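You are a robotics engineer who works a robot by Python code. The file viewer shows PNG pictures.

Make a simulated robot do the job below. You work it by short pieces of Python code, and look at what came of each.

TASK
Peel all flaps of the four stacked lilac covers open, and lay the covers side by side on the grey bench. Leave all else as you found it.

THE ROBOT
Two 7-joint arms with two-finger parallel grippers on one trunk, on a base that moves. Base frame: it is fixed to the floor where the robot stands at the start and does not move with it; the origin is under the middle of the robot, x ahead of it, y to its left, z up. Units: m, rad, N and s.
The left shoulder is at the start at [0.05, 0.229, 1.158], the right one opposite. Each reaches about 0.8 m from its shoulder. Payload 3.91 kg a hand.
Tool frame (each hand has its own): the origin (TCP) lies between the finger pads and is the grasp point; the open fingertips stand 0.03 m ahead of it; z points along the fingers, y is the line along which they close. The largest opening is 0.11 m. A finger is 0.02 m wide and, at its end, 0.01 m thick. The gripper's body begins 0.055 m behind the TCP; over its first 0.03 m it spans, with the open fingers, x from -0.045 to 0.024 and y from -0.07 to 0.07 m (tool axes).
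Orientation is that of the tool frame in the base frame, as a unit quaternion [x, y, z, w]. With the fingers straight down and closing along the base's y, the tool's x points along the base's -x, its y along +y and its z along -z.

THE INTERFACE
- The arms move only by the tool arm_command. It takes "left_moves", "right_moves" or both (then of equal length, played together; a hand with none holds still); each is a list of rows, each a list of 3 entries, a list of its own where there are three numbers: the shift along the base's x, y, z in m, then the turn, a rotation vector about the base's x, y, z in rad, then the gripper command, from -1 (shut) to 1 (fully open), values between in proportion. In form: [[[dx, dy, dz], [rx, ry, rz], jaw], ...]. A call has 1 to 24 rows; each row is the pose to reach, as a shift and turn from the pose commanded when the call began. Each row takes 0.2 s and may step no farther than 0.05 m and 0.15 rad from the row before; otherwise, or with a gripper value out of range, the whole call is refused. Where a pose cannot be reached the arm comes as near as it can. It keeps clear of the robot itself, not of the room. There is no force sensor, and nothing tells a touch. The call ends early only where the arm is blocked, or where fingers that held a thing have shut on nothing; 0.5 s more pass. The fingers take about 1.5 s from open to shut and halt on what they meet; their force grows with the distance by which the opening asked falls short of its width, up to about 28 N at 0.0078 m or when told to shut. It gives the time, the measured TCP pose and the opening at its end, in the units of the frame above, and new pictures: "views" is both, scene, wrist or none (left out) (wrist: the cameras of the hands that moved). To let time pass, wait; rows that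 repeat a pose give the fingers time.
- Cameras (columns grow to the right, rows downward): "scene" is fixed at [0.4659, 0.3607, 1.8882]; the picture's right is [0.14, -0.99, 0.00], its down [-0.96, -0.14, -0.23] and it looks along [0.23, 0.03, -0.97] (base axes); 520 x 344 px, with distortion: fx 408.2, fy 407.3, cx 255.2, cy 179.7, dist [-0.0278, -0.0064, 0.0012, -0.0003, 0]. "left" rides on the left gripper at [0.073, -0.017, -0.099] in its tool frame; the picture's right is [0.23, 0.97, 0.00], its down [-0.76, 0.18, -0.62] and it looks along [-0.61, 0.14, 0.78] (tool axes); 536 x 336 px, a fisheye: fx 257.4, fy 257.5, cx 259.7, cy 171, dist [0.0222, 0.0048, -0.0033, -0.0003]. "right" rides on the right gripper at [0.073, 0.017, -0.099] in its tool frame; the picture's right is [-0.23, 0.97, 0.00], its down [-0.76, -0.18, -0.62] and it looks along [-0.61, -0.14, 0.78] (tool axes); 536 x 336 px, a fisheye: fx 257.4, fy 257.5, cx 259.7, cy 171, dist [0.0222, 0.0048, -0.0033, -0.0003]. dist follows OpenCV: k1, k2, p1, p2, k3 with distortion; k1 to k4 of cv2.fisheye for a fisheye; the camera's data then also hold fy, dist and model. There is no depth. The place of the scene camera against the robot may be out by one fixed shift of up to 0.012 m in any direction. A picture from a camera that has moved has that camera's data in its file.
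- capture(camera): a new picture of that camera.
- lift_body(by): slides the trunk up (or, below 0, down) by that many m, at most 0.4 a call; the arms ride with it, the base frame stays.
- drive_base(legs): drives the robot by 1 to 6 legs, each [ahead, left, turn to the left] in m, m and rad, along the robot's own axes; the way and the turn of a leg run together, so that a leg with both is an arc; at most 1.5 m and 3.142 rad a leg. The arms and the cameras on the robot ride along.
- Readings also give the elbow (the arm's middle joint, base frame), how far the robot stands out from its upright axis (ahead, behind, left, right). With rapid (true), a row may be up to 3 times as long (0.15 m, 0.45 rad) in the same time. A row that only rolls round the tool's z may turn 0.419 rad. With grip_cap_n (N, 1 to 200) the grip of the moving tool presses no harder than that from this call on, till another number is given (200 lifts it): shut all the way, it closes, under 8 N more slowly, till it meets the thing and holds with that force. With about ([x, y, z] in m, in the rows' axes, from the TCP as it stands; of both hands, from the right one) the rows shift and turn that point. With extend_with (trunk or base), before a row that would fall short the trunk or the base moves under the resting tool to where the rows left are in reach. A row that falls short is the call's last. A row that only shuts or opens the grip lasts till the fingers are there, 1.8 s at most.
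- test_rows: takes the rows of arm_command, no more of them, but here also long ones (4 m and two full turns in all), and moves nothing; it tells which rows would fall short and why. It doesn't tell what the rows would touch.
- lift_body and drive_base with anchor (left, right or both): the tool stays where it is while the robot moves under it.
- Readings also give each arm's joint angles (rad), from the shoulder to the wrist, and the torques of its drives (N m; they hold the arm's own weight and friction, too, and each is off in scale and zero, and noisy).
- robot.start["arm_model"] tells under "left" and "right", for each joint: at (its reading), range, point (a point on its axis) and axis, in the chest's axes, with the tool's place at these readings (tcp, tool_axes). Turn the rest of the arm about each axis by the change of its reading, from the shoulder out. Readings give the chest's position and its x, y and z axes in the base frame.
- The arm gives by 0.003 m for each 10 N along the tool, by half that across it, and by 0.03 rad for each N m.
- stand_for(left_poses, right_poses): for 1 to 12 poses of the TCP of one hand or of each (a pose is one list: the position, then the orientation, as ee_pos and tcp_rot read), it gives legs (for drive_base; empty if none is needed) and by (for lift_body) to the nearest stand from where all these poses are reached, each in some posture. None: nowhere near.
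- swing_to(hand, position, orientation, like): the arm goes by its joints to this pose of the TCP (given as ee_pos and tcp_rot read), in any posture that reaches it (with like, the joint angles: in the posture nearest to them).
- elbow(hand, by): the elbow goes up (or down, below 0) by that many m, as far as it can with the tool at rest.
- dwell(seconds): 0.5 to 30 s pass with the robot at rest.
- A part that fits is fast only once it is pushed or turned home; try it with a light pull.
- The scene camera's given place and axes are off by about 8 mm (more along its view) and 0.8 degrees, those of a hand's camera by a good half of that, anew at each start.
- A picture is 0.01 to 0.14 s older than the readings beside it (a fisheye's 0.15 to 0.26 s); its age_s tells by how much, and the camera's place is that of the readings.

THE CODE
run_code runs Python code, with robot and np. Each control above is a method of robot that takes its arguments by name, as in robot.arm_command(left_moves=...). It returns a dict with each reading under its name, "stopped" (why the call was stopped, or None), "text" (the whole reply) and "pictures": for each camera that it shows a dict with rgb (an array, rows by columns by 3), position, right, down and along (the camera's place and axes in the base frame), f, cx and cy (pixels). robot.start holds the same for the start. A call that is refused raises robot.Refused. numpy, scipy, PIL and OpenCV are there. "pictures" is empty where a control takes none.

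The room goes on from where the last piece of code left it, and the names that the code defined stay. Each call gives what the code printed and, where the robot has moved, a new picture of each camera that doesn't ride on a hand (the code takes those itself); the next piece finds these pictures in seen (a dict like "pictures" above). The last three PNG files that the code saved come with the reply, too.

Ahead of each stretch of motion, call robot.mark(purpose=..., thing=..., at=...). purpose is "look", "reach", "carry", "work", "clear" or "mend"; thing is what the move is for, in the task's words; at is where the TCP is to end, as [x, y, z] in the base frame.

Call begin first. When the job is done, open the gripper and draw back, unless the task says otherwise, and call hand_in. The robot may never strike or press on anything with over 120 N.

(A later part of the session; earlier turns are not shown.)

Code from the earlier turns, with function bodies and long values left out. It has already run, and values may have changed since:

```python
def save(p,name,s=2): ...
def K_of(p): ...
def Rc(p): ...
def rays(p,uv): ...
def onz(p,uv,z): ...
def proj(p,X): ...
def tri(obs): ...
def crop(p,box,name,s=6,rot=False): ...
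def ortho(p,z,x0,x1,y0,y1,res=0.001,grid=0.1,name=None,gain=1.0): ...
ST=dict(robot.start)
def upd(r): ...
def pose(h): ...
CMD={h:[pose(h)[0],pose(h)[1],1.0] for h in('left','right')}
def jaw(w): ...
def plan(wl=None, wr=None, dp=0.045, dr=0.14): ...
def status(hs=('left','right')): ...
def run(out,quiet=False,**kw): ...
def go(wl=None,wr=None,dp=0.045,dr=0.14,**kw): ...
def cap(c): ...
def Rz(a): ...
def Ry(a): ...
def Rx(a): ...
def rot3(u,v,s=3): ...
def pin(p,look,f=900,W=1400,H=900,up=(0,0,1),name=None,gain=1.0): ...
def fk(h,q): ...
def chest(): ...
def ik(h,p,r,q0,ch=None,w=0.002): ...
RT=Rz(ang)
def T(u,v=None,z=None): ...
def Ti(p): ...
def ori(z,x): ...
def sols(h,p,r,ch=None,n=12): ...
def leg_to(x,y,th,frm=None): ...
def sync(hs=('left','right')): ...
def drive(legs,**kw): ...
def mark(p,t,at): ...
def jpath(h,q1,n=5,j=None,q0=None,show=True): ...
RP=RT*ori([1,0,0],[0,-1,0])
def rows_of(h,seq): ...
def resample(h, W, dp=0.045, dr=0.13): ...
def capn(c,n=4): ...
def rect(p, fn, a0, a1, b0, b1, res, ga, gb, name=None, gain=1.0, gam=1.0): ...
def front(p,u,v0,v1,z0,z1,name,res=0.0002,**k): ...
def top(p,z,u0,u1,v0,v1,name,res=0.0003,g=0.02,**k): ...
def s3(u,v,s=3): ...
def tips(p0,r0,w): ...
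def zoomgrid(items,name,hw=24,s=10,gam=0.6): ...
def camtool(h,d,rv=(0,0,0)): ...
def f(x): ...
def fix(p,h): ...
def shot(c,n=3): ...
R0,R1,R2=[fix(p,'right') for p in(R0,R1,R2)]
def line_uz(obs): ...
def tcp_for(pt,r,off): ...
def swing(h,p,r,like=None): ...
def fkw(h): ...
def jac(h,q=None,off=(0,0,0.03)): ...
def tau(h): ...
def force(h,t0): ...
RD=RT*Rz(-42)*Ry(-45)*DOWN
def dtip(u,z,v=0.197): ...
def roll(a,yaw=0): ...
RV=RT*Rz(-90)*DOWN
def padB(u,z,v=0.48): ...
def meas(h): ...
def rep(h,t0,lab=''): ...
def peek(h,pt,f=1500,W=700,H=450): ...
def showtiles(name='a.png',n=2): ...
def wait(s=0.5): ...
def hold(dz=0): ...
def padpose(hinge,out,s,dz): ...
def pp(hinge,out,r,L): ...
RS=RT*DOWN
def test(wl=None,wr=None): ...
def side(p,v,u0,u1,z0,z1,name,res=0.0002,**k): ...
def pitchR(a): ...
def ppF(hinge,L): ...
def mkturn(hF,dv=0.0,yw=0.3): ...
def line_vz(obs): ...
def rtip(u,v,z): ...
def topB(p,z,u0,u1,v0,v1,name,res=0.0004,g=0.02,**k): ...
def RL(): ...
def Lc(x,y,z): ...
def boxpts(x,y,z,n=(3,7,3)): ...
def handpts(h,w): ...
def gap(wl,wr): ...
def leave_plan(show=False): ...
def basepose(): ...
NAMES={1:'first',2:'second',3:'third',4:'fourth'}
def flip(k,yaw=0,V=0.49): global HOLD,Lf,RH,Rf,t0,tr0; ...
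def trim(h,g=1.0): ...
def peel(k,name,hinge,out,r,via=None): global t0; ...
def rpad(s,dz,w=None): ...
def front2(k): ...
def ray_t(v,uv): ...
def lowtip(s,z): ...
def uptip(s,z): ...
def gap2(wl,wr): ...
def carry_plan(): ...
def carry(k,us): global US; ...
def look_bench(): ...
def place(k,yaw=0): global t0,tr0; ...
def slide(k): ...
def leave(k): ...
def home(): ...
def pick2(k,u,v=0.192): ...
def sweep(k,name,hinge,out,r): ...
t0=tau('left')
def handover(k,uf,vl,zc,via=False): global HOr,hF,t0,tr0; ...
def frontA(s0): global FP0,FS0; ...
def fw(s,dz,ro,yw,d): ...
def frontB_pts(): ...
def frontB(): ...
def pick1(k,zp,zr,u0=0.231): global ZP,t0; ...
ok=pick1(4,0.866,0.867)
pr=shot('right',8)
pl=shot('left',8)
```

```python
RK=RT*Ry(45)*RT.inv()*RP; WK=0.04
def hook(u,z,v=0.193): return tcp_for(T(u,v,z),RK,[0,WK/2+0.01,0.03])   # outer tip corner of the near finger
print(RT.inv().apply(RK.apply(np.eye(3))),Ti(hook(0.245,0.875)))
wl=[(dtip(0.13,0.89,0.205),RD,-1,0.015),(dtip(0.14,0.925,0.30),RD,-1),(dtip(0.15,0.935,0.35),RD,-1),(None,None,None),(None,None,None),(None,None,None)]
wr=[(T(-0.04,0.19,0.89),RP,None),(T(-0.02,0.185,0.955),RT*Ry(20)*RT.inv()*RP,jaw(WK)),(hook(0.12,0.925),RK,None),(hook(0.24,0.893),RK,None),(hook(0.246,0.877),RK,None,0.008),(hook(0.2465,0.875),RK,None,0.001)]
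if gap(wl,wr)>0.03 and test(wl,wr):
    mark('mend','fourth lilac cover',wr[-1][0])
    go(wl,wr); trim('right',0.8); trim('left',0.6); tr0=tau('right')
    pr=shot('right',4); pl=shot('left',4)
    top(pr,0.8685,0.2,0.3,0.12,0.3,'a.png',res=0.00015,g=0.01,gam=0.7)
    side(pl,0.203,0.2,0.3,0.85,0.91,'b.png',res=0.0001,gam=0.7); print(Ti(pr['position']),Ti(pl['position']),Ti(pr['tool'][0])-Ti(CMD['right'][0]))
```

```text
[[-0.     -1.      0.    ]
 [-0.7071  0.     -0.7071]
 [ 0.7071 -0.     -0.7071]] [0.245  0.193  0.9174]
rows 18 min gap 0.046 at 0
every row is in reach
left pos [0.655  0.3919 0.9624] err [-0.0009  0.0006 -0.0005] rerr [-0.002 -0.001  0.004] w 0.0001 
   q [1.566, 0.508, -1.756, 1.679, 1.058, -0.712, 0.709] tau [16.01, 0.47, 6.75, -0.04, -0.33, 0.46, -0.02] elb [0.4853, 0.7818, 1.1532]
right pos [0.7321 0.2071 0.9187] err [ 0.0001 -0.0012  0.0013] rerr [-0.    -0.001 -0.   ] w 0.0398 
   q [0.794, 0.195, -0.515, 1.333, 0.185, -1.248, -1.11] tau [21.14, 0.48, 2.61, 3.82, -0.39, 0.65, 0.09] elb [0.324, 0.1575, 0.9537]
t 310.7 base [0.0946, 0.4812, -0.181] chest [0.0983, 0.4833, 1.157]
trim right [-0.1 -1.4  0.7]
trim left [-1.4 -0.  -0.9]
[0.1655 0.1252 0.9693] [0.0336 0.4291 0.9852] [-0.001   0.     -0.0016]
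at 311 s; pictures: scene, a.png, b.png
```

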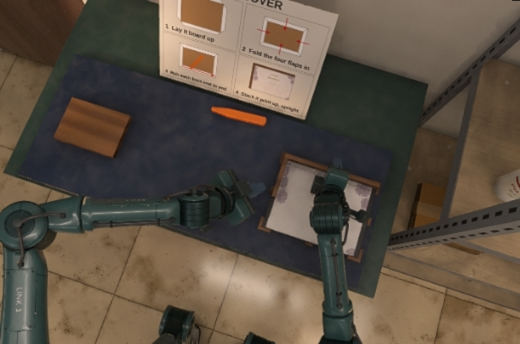

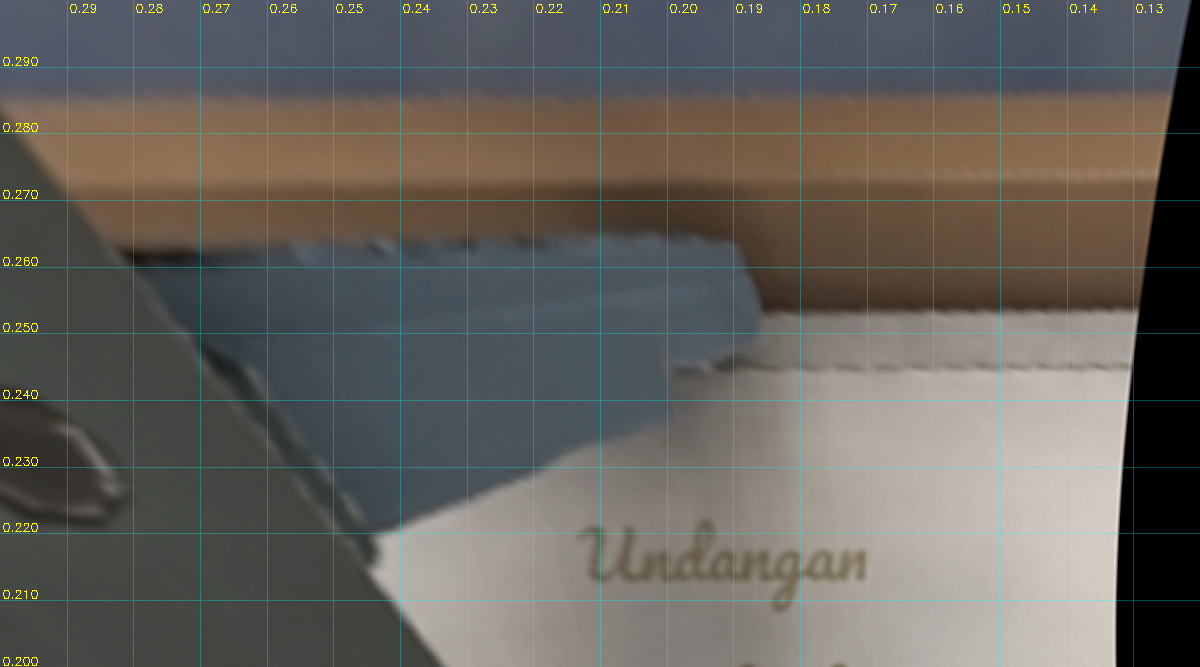

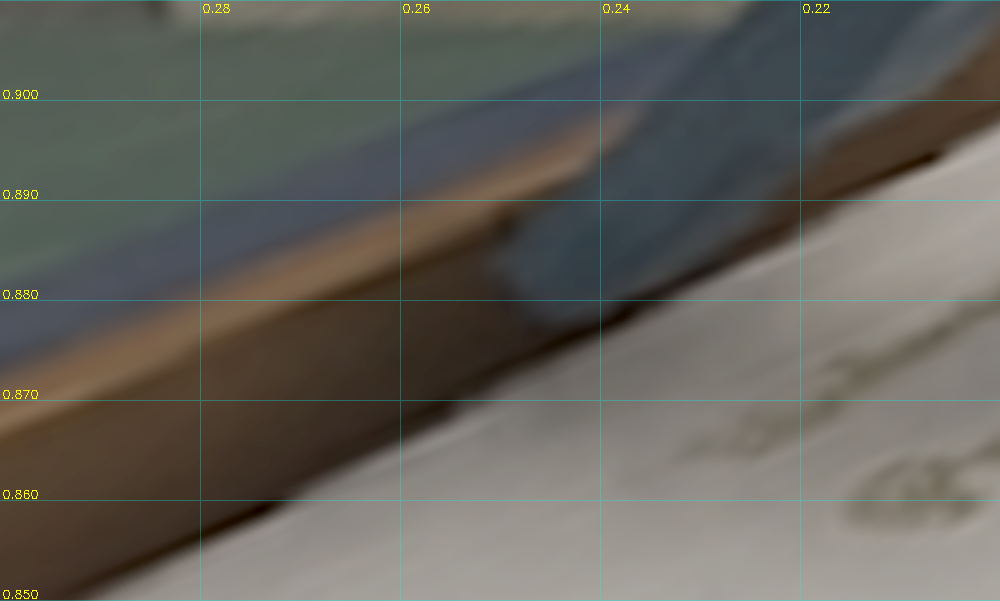

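```python
mark('work','fourth lilac cover',hook(0.178,0.865,0.191))
go(wr=[(hook(0.2498,0.872),RK,None,0.003),(hook(0.2498,0.865),RK,None,0.0025)],quiet=True); rep('right',tr0)
go(wr=[(hook(0.235,0.865,0.1925),RK,None,0.005),(hook(0.215,0.865,0.192),RK,None,0.01)],quiet=True); rep('right',tr0)
pr=shot('right',4); top(pr,0.8685,0.14,0.3,0.08,0.33,'a.png',res=0.0002,g=0.02,gam=0.7)
top(shot('scene',6),0.868,-0.1,0.3,0.02,0.38,'c.png',res=0.0005,gam=0.7)
```

```text
F [-1.4 -0.8  3.5] err [-0.2  0.4  2.3] [-0.6  0.3  1. ] w 0.0398
 F [ 2.8 -0.2  5.3] err [ 1.8 -0.8  3.3] [1.8 0.5 2. ] w 0.0393
at 314 s; pictures: scene, a.png, c.png
```

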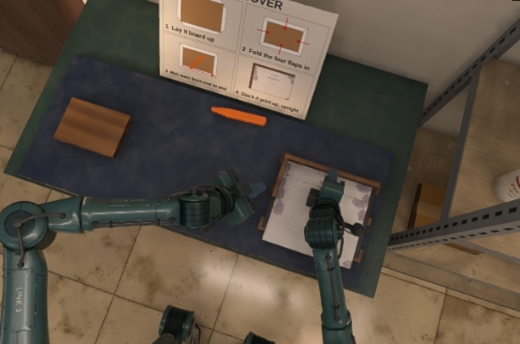

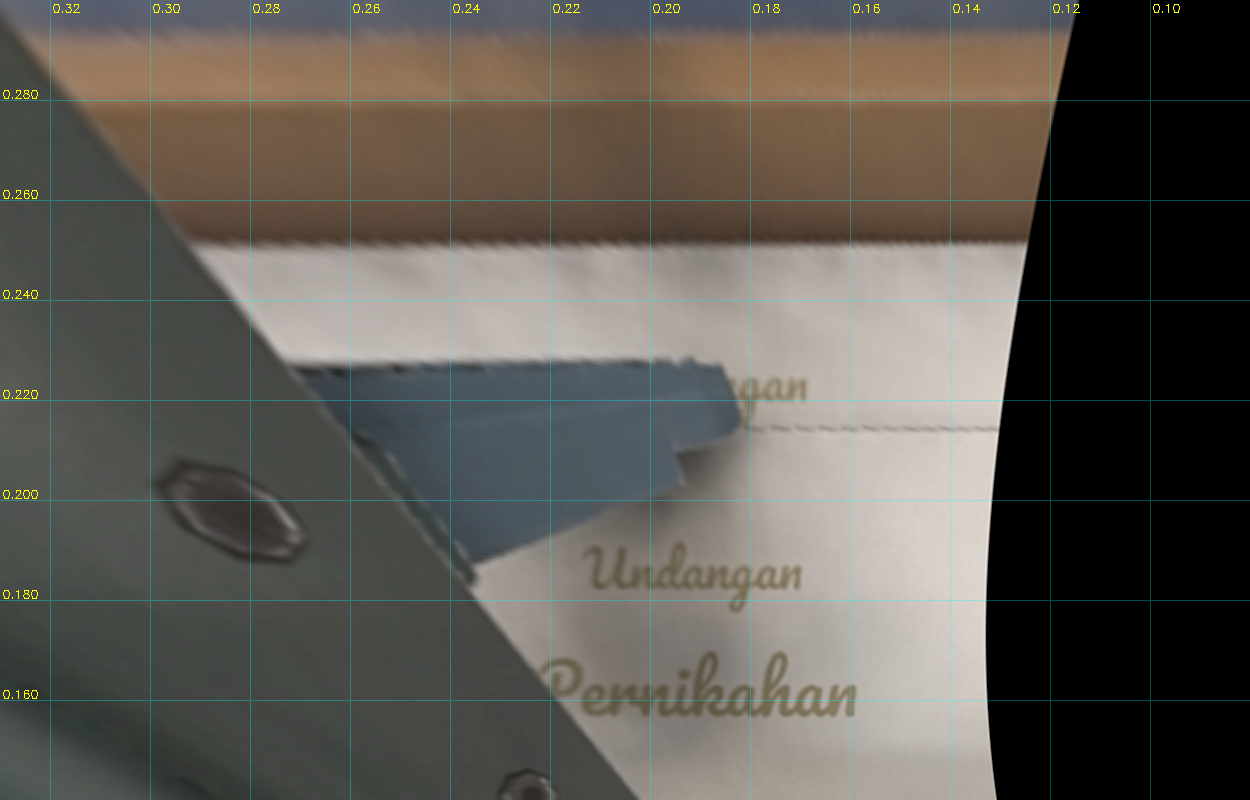

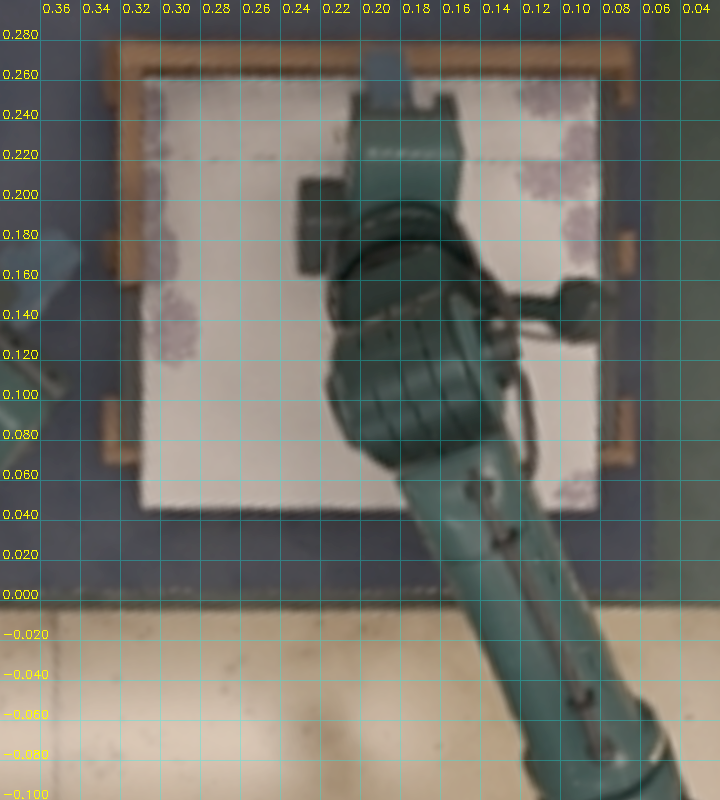

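```python
go(wr=[(hook(0.180,0.865,0.192),RK,None,0.012)],quiet=True); rep('right',tr0)
wr=[(hook(0.186,0.885),RK,None,0.01),(T(0.06,0.185,0.965),RT*Ry(35)*RT.inv()*RP,jaw(0.03)),(T(-0.03,0.188,0.925),RT*Ry(10)*RT.inv()*RP,jaw(0.022)),(T(-0.037,0.192,0.872),RP,jaw(0.02)),(T(-0.037,0.192,0.867),RP,None)]
wl=[(None,None,None),(dtip(0.17,0.935,0.34),RD,-1),(dtip(0.195,0.91,0.25),RD,-1),(dtip(0.198,0.88,0.2),RD,-1),(dtip(0.198,0.874,0.199),RD,-1,0.003)]
if gap(wl,wr)>0.03 and test(wl,wr):
    mark('reach','fourth lilac cover',wr[-1][0])
    go(wl,wr); trim('left',0.6); trim('right',0.6); t0=tau('left')
    mark('work','fourth lilac cover',dtip(0.147,0.8655,0.198))
    go([(dtip(0.196,0.8655,0.199),RD,-1,0.004),(dtip(0.147,0.8655,0.198),RD,-1,0.008)],[(T(-0.036,0.192,0.867),RP,None),(None,None,None)],quiet=True); rep('left',t0)
    p=shot('right'); front(p,-0.03,0.12,0.24,0.84,0.895,'b.png',res=0.0001,gam=0.6); print(Ti(p['tool'][0]))
    top(shot('scene',6),0.868,-0.1,0.3,0.02,0.38,'c.png',res=0.0005,gam=0.7)
    crop(shot('left'),(0,0,536,336),'a.png',2,True)
```

```text
F [1.7 0.4 6.3] err [1.5 0.1 2.9] [0.4 0.2 1.4] w 0.0392
rows 15 min gap 0.074 at 4
every row is in reach
left pos [0.6779 0.2346 0.9032] err [0.0014 0.0004 0.0013] rerr [-0.002 -0.001  0.004] w 0.0001 
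   q [1.403, -0.049, -1.74, 0.997, 1.105, -0.63, 0.585] tau [17.64, -0.98, 5.56, 0.23, -0.26, 0.47, -0.01] elb [0.4817, 0.6106, 1.1013]
right pos [0.4551 0.2572 0.8672] err [ 0.0023 -0.0001  0.0002] rerr [0.002 0.004 0.003] w 0.0217 
   q [-0.337, 0.454, -0.595, 2.115, -1.396, -0.712, -0.019] tau [2.9, 1.51, 1.21, 4.34, -0.67, -0.02, 0.03] elb [0.0066, 0.1407, 0.8836]
t 318.2 base [0.0946, 0.4812, -0.181] chest [0.0988, 0.4825, 1.1577]
trim left [ 0.5 -0.3 -0.2]
trim right [ 1.8 -0.2 -0.6]
 F [ 2.7 -0.2  3.8] err [2.7 0.7 2.3] [2.3 0.3 2.5] w 0.0001
[-0.0367  0.1927  0.8655]
at 321 s; pictures: scene, b.png, c.png, a.png
```

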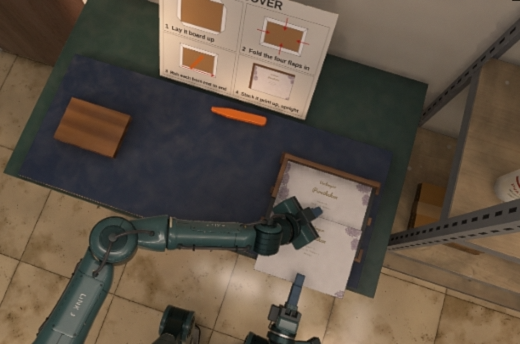

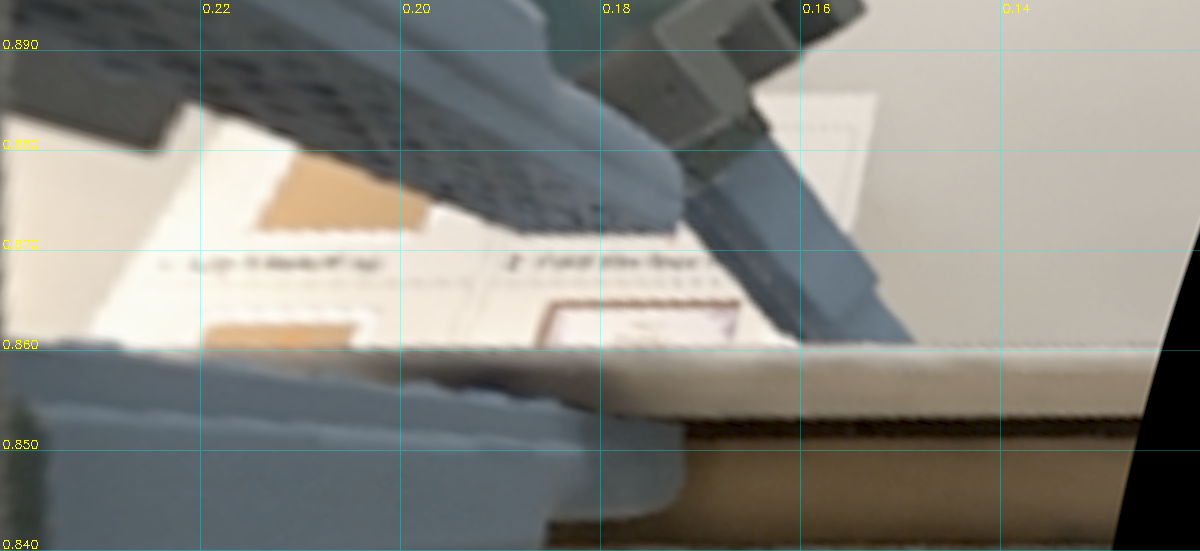

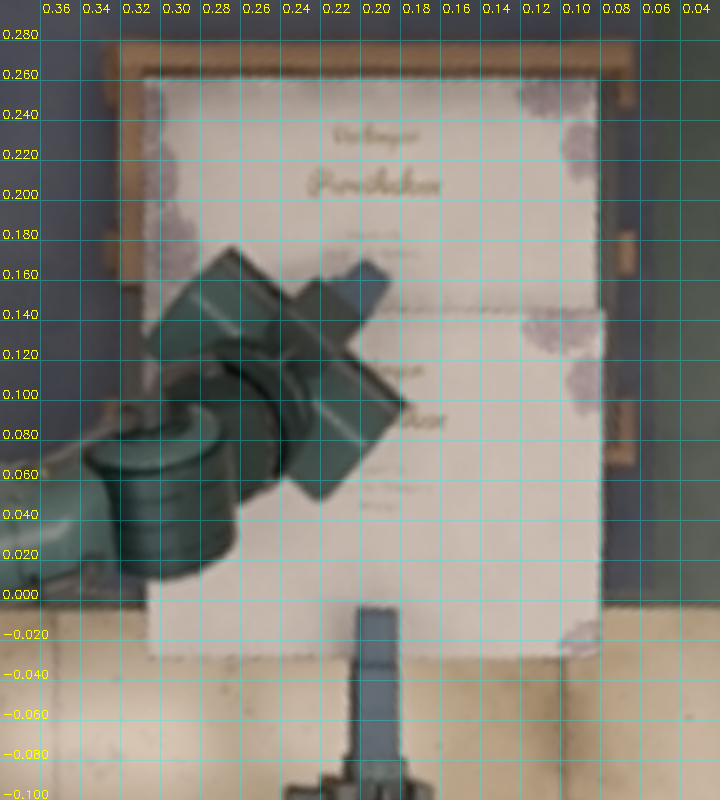

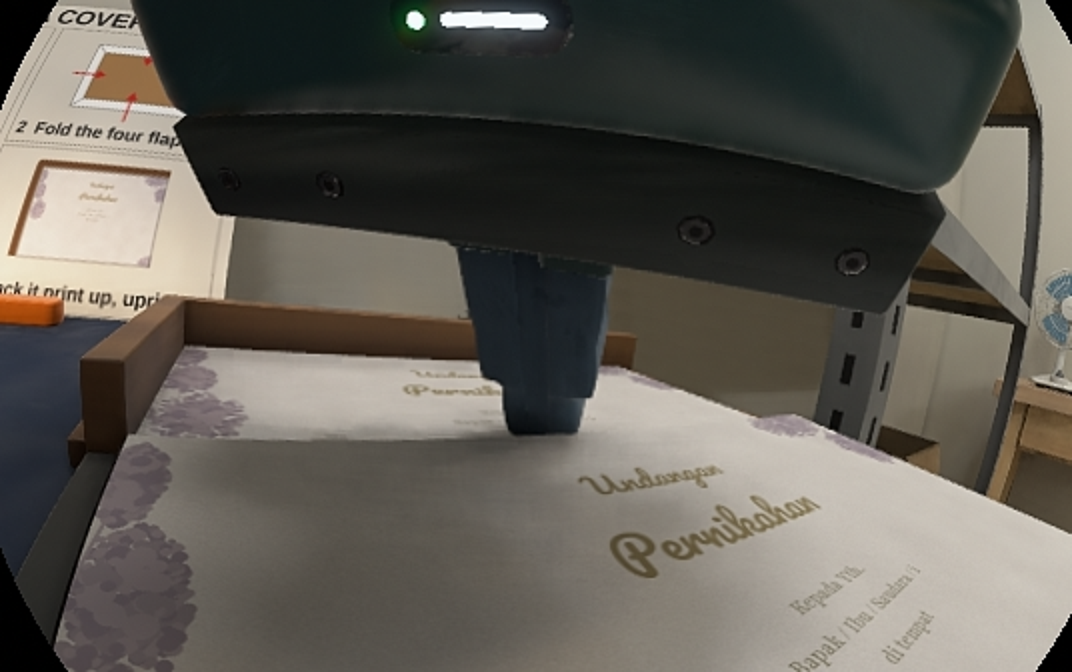

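```python
mark('reach','fourth lilac cover',CMD['right'][0])
go(wr=[(None,None,-1)])
if 0.0015<ST['right_gripper_width']<0.004:
    print(flip(4,-0.4,V=0.485))
    top(shot('scene',6),0.866,-0.1,0.3,0.02,0.68,'b.png',res=0.0005,gam=0.7)
```

```text
right pos [0.4533 0.2578 0.8691] err [-0.0005  0.0006  0.0021] rerr [-0.    -0.002  0.003] w 0.0022 
   q [-0.34, 0.456, -0.593, 2.126, -1.398, -0.714, -0.021] tau [2.27, 1.14, 0.89, 3.65, -0.5, 0.06, 0.09] elb [0.009, 0.1378, 0.8823]
t 321.7 base [0.0946, 0.4812, -0.181] chest [0.0983, 0.4826, 1.157]
rows 35 min gap 0.079 at 0
every row is in reach
left pos [0.6371 0.6181 0.9933] err [0.001  0.0014 0.0003] rerr [-0.    -0.    -0.003] w 0.0303 
   q [1.806, 0.815, -1.826, 1.639, 1.73, -1.391, -0.073] tau [14.95, -0.46, 6.28, -1.05, -0.01, 0.02, -0.05] elb [0.4446, 0.8648, 1.2057]
right pos [0.506  0.5455 0.8745] err [ 0.0005 -0.0001 -0.0005] rerr [-0.002  0.     0.002] w 0.0022 
   q [0.733, -0.169, -1.819, 1.45, -0.785, -1.784, -3.007] tau [12.38, -4.61, 3.71, 2.68, -1.13, -0.12, 0.09] elb [0.3176, 0.2812, 0.9296]
t 330.1 base [0.0946, 0.4812, -0.181] chest [0.0978, 0.4841, 1.1571]
trim left [ 0.5  1.7 -0.8]
trim right [-0.  -0.1 -0.3]
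[0.0148 0.6294 1.0883] [-0.1301  0.5511  0.8943] [-0.036   0.4849  0.8747]
True
at 330 s; pictures: scene, a.png, c.png, b.png
```

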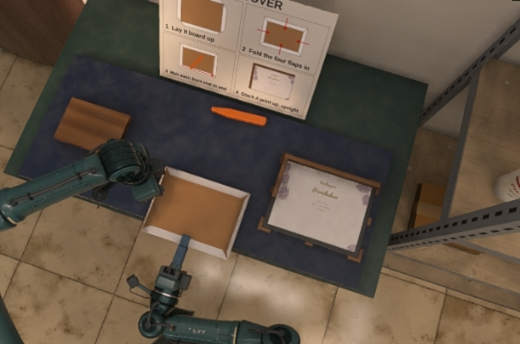

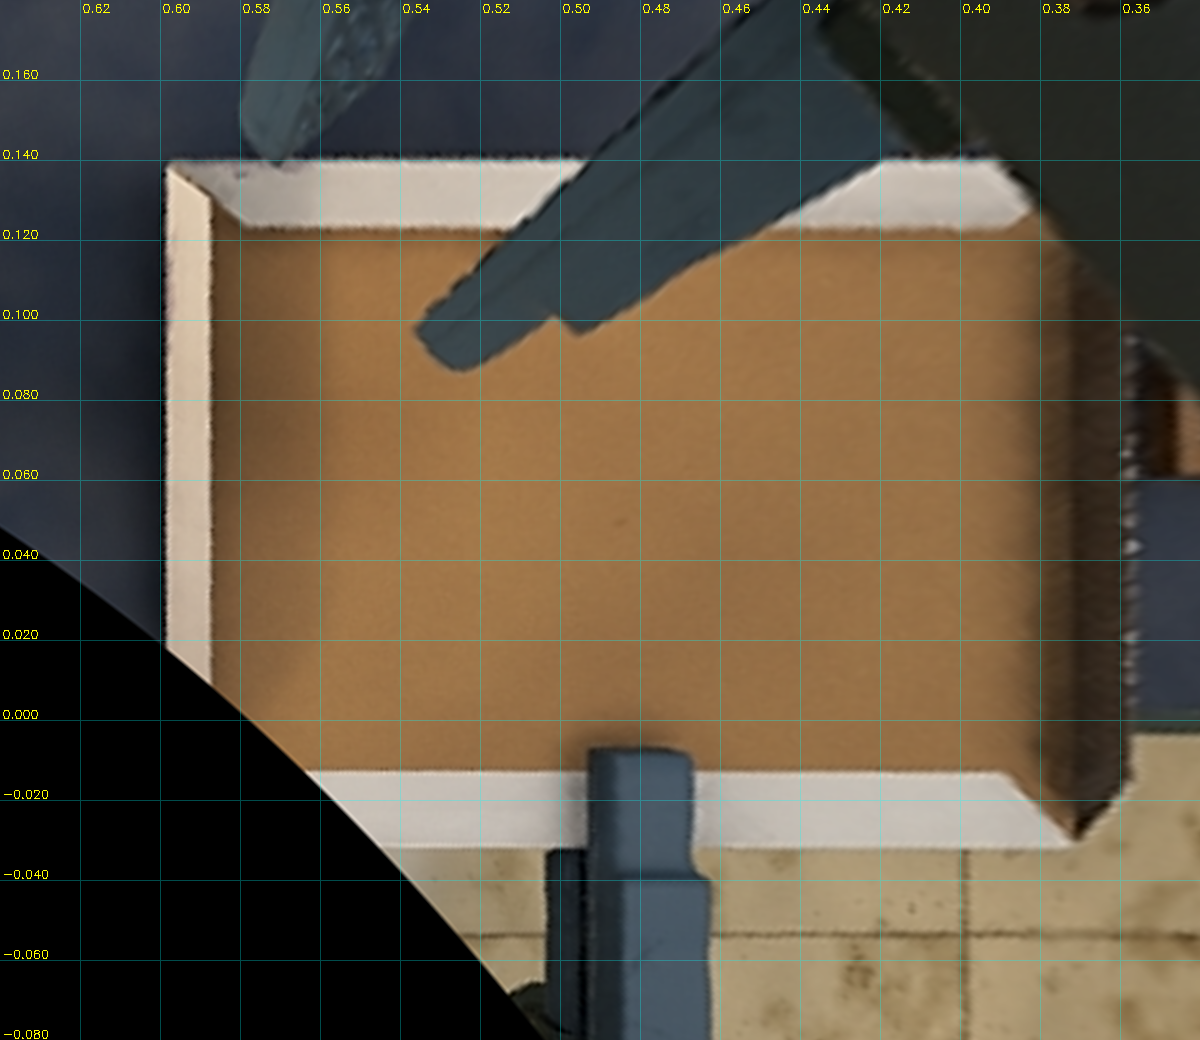

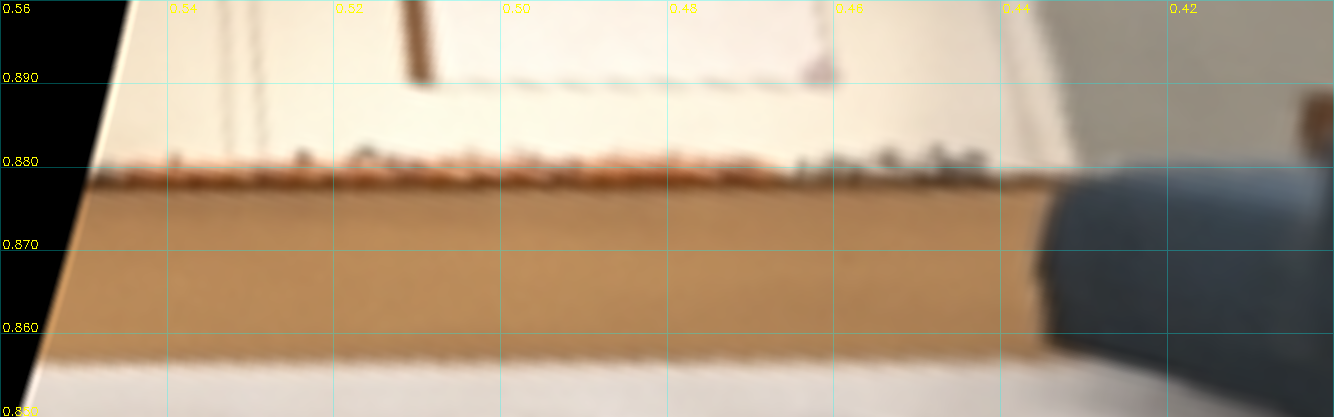

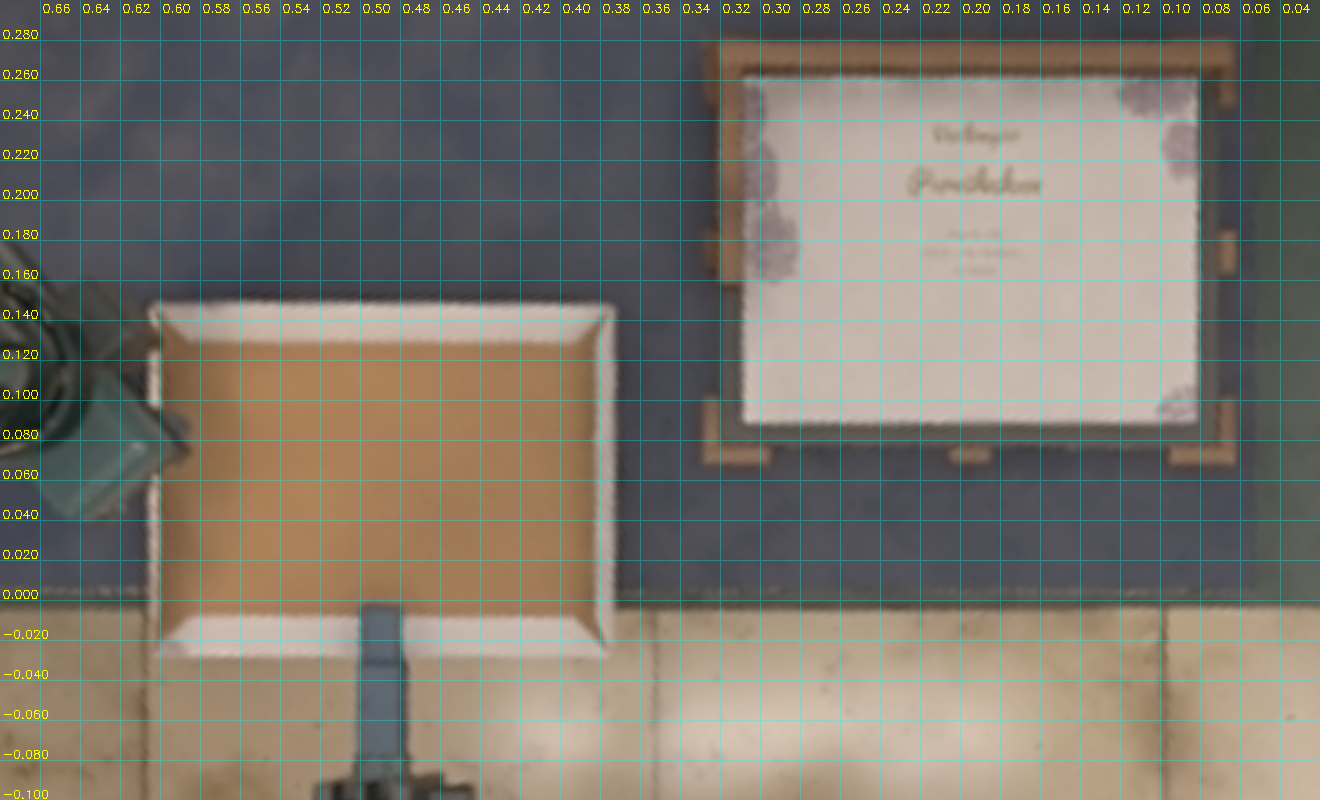

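```python
ZC=0.8752; CV=0.486
p=peel(4,'back',[0.1398,CV,ZC],[1,0,0],RV)
top(p,ZC,0.04,0.2,CV-0.1,CV+0.1,'a.png',res=0.0003)
front(shot('right'),0.14,0.40,0.56,0.85,0.90,'b.png',res=0.00015)
```

```text
every row is in reach
 F [0. 0. 0.] err [-0.  -2.   1.4] [-0.2 -1.3  1.3] w 0.0303
right off [ 0.3 -0.7  1.4] [0.0988, 0.4834, 1.1584]
 F [ 0.7 -0.2 -1. ] err [-0.2 -0.3  0.9] [0.5 0.  1.3] w 0.0303
at 337 s; pictures: scene, a.png, b.png
```

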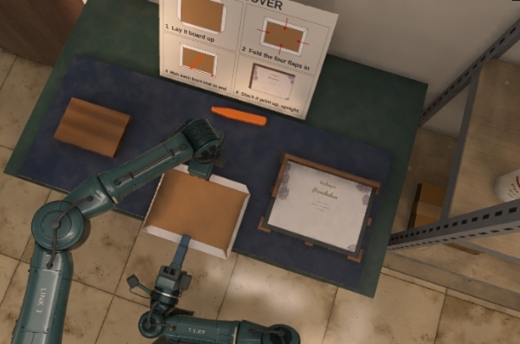

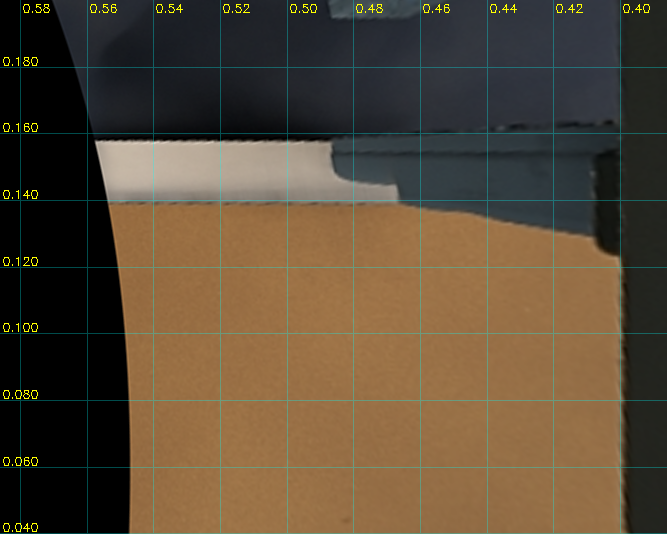

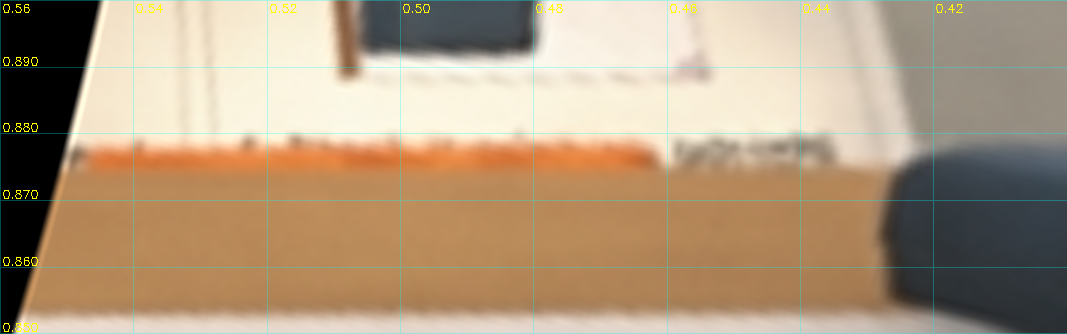

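```python
def sweep(k,name,hinge,out,r,deep=-0.004):
    wl=pp(hinge,out,r,[(-0.06,0.012,0.045),(-0.03,0.007,0.015),(0.0,0.006,0.015),(0.012,0.003,0.007),(0.0185,0.0,0.008),(0.0185,deep+0.0005,0.003),(0.019,deep,0.003),(0.02,0.02,0.012)])
    if not test(wl): return None
    mark('work','%s flap of the %s cover'%(name,NAMES[k]),wl[-1][0])
    if go(wl,quiet=True)['stopped']: return None
    rep('left',t0); return shot('left')
p=sweep(4,'right',[0.045,0.372,ZC],[0,-1,0],RS); top(p,ZC,-0.04,0.16,0.24,0.52,'a.png',res=0.0003); print(Ti(p['position']))
pin(p,T(0.09,0.27,0.865),f=1200,W=1200,H=600,name='b.png',gain=1.3)
top(shot('scene',6),ZC,-0.1,0.2,0.32,0.68,'c.png',res=0.0005,gam=0.7)
```

```text
every row is in reach
 F [ 0.9 -0.3 -0.2] err [ 0.6 -0.8  0.2] [-1.3 -1.  -0.3] w 0.0303
[-0.0286  0.3179  1.0293]
at 343 s; pictures: scene, a.png, b.png, c.png
```

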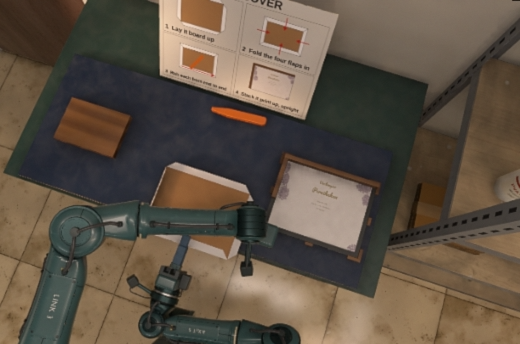

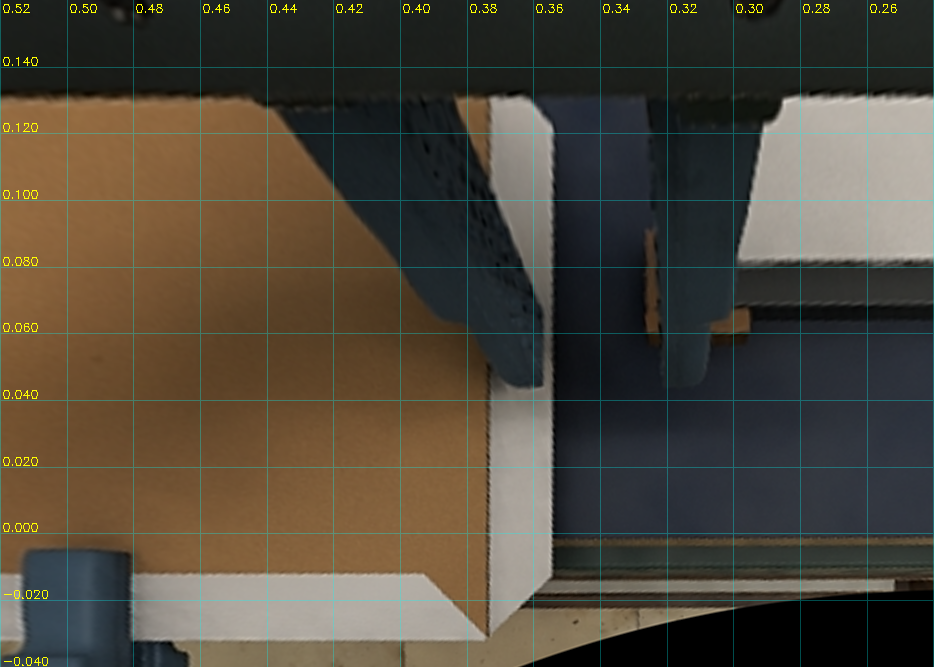

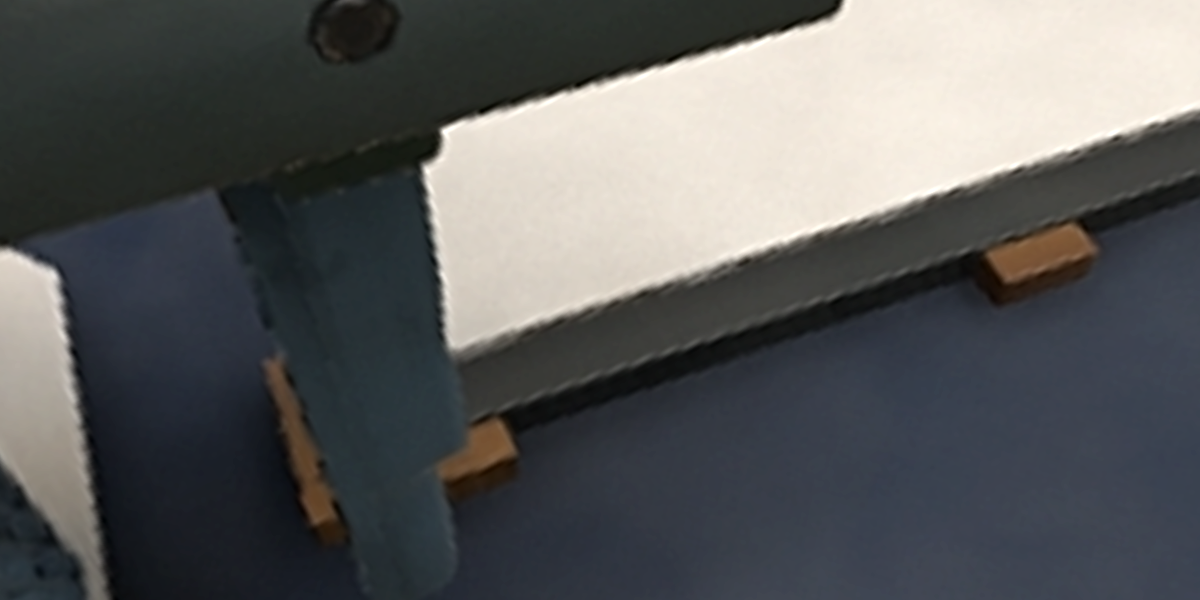

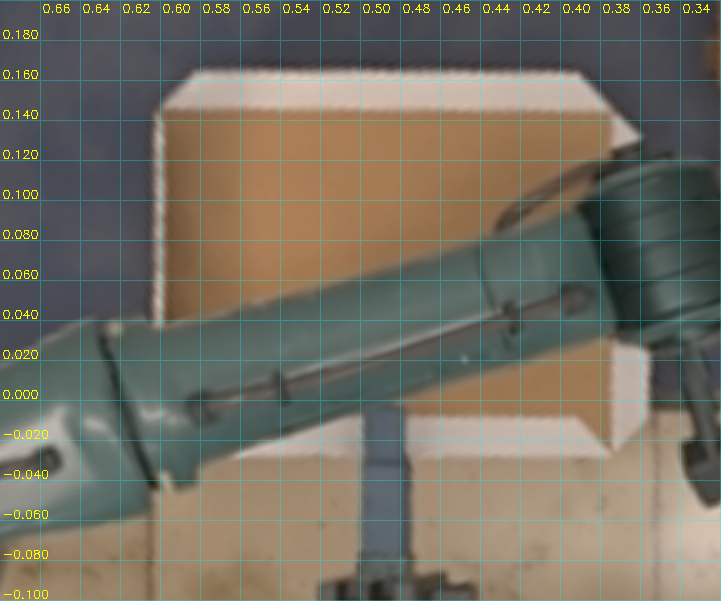

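```python
p=sweep(4,'left',[0.045,0.5985,ZC],[0,1,0],RS,-0.005); top(p,ZC,-0.04,0.16,0.47,0.67,'b.png',res=0.0003)
col=top(p,ZC,0.0,0.03,0.604,0.612,None,res=0.001,g=0).reshape(-1,3).mean(0); col2=top(p,ZC,0.0,0.03,0.584,0.594,None,res=0.001,g=0).reshape(-1,3).mean(0); print(col,col2)
if col.min()>120 and col2[0]>1.5*col2[2]:
    trim('left',0.6); print(handover(4,-0.0315,0.5985,ZC))
```

```text
every row is in reach
 F [0.5 0.8 2.9] err [-0.2  0.8  0.7] [-0.5  0.1  1.6] w 0.0303
[196.7556 183.7444 168.7741] [154.1545 113.3333  68.9939]
trim left [-0.4  0.4  1.1]
every row is in reach
left pos [0.6269 0.6224 0.9538] err [-0.0003  0.0011 -0.0004] rerr [-0.003 -0.005 -0.004] w 0.0274 
   q [0.738, 0.876, -0.864, 1.204, 2.705, -1.391, -0.171] tau [13.58, 6.51, 5.18, 2.53, 1.09, -0.23, -0.02] elb [0.3784, 0.8959, 1.011]
right pos [0.5202 0.5316 0.9558] err [0.0002 0.0014 0.0013] rerr [-0.002  0.     0.002] w 0.0022 
   q [1.051, -0.166, -1.864, 1.676, -0.485, -1.95, -3.012] tau [14.42, -2.89, 4.68, 1.68, -1.1, -0.14, 0.09] elb [0.3757, 0.2705, 1.0002]
t 350.8 base [0.0946, 0.4813, -0.181] chest [0.0985, 0.484, 1.1576]
 F [ 1.9 -1.4 -1.5] err [-0.5  0.3  0.4] [-1.4  1.4 -0.3] w 0.0021
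 F [-5.5 -0.1 -2.3] err [-0.7  1.3  0.5] [-1.4  1.3  0.3] w 0.0022
 F [ 1.8 -1.6 -4.9] err [-0.9 -0.1 -1. ] [-1.4  1.1 -1.7] w 0.0021
 F [-5.1  0.   0.6] err [0.1 1.3 1.8] [-1.4  2.1  1.9] w 0.0299
352.4
True
at 353 s; pictures: scene, b.png, a.png, c.png
```

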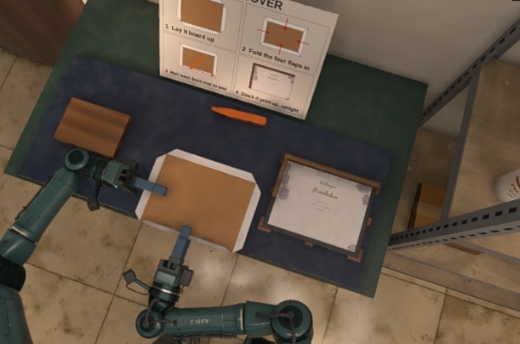

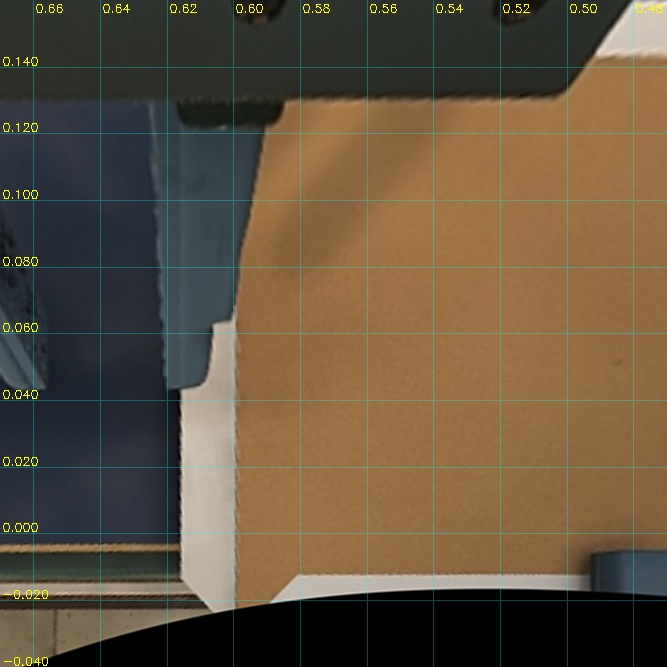

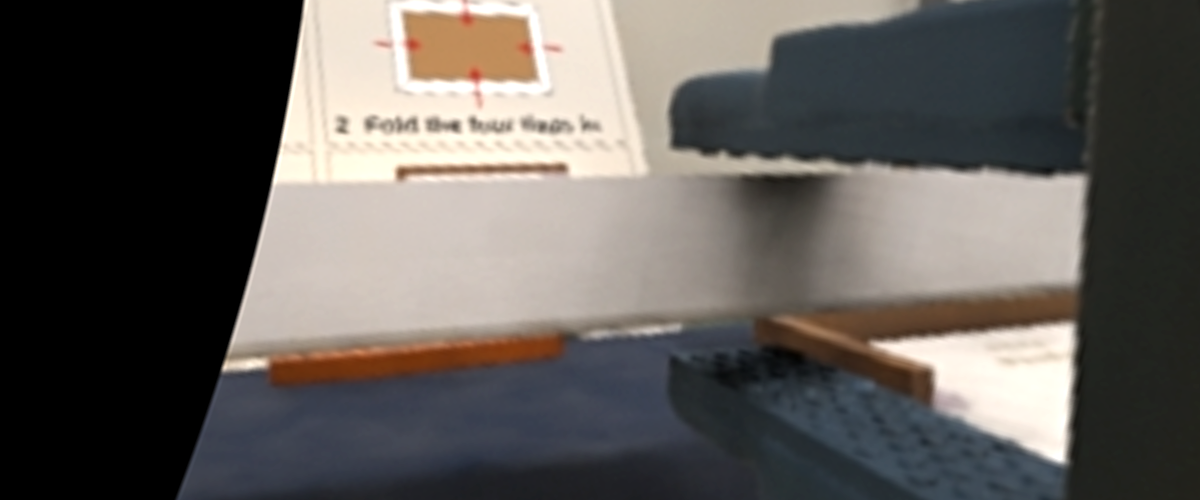

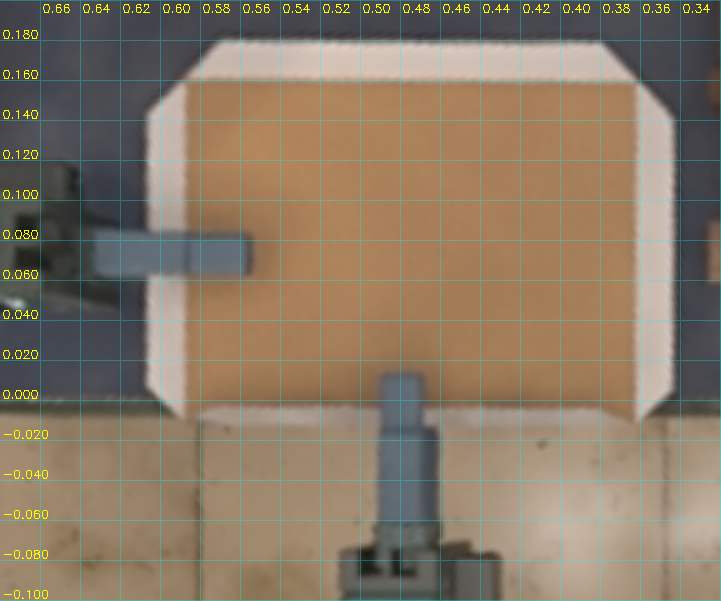

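```python
def frontA(s0,dz0):
    global FP0,FS0
    FP0=Ti(CMD['right'][0])+[0,0,dz0]; FS0=s0
    wr=[fw(s0+0.001,0.001,180,0,0.005),fw(s0+0.009,0.0005,180,3,0.005),fw(s0+0.021,-0.0015,179,6,0.006)]
    if not test(wr=wr+frontB_pts()): return False
    go(wr=wr,quiet=True); rep('right',tr0)
    p=shot('right'); pin(p,T(-0.02,0.5,0.957),f=900,W=1200,H=400,name='b.png',gain=1.2)
    s=shot('scene',4); im=top(s,0.96,-0.008,-0.002,0.39,0.44,None,res=0.001,g=0).reshape(-1,3).mean(0); print('colour behind the fold',im)
    return im[0]>1.8*im[2]
if frontA(-0.025,-0.0048): frontB()
```

```text
every row is in reach
 F [-5.7 -0.9  0.3] err [-1.3  1.5  0.8] [-2.5  1.5  0.3] w 0.0299
colour behind the fold [134.8967  92.5033  57.2367]
 F [-4.3 -0.6  0.8] err [-1.3  1.   0.5] [-2.   1.  -0.3] w 0.0299
[-0.1798  0.5045  0.9666]
at 356 s; pictures: scene, b.png, a.png, c.png
```

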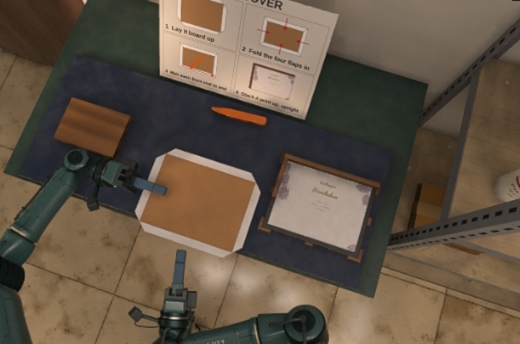

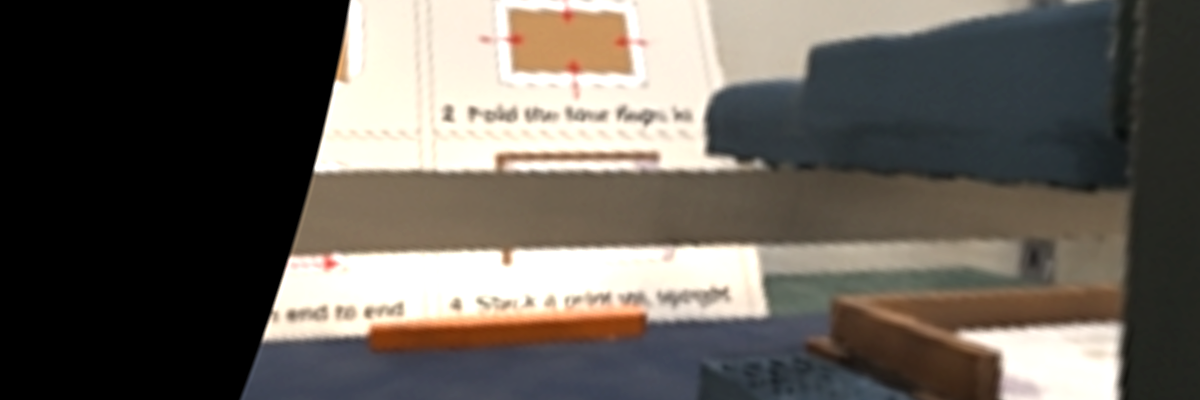

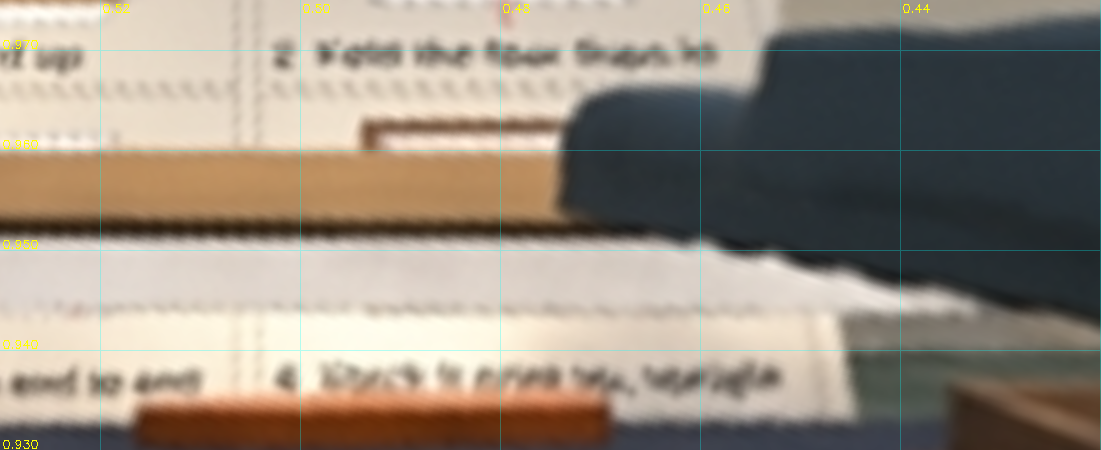

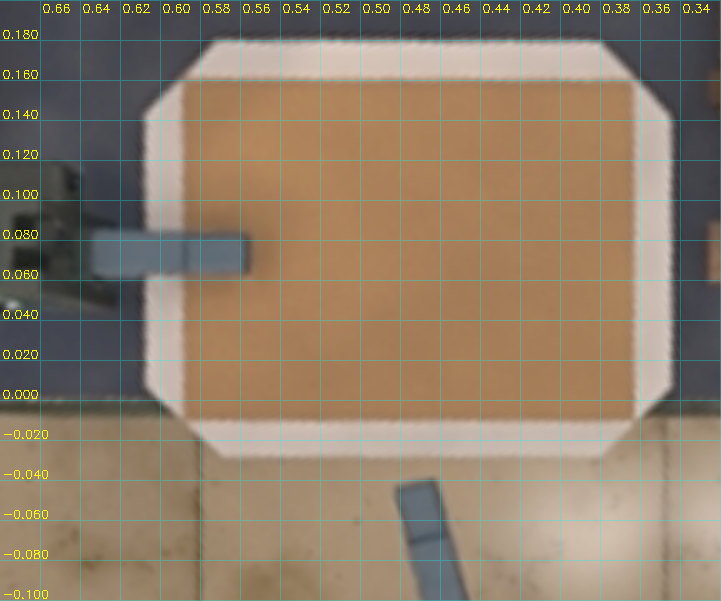

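```python
pl=shot('left',8); pin(pl,T(0.11,0.27,0.865),f=2500,W=1200,H=500,name='c.png',gain=1.3)
print(carry(4,-1.105))
pin(pl,T(0.11,0.27,0.865),f=2500,W=1200,H=500,name='c.png',gain=1.3)
```

```text
rows 36 gaps [0.018 0.049 0.056 0.064 0.072 0.078 0.085 0.089 0.095 0.099 0.101 0.103
 0.1   0.093 0.088 0.085 0.081 0.078] right min z 0.986
every row is in reach
left pos [0.5789 0.4112 0.9459] err [-0.0013 -0.0016  0.0009] rerr [ 0.003  0.008 -0.001] w 0.0021 
   q [0.412, 0.244, -1.101, 1.902, 2.18, 1.216, -0.3] tau [9.68, -2.12, 3.39, 5.81, -1.06, -0.45, -0.03] elb [0.3282, 0.7305, 0.8802]
right pos [0.5708 0.2614 1.0508] err [-0.0021 -0.0002  0.0008] rerr [ 0.003  0.002 -0.005] w 0.0001 
   q [0.702, 0.318, -0.237, 2.03, 0.82, -1.772, -0.035] tau [16.59, 0.69, 2.69, 2.35, 0.02, 0.72, 0.1] elb [0.2961, 0.1183, 0.9421]
t 364.1 base [0.0946, 0.4812, -0.181] chest [0.0994, 0.4835, 1.1579]
stopped None [-0.3745, 1.5675, 1.425] t 372.9
[-1.0824  1.3357 91.8042] 0.0021
True
at 373 s; pictures: scene, a.png, b.png, c.png
```

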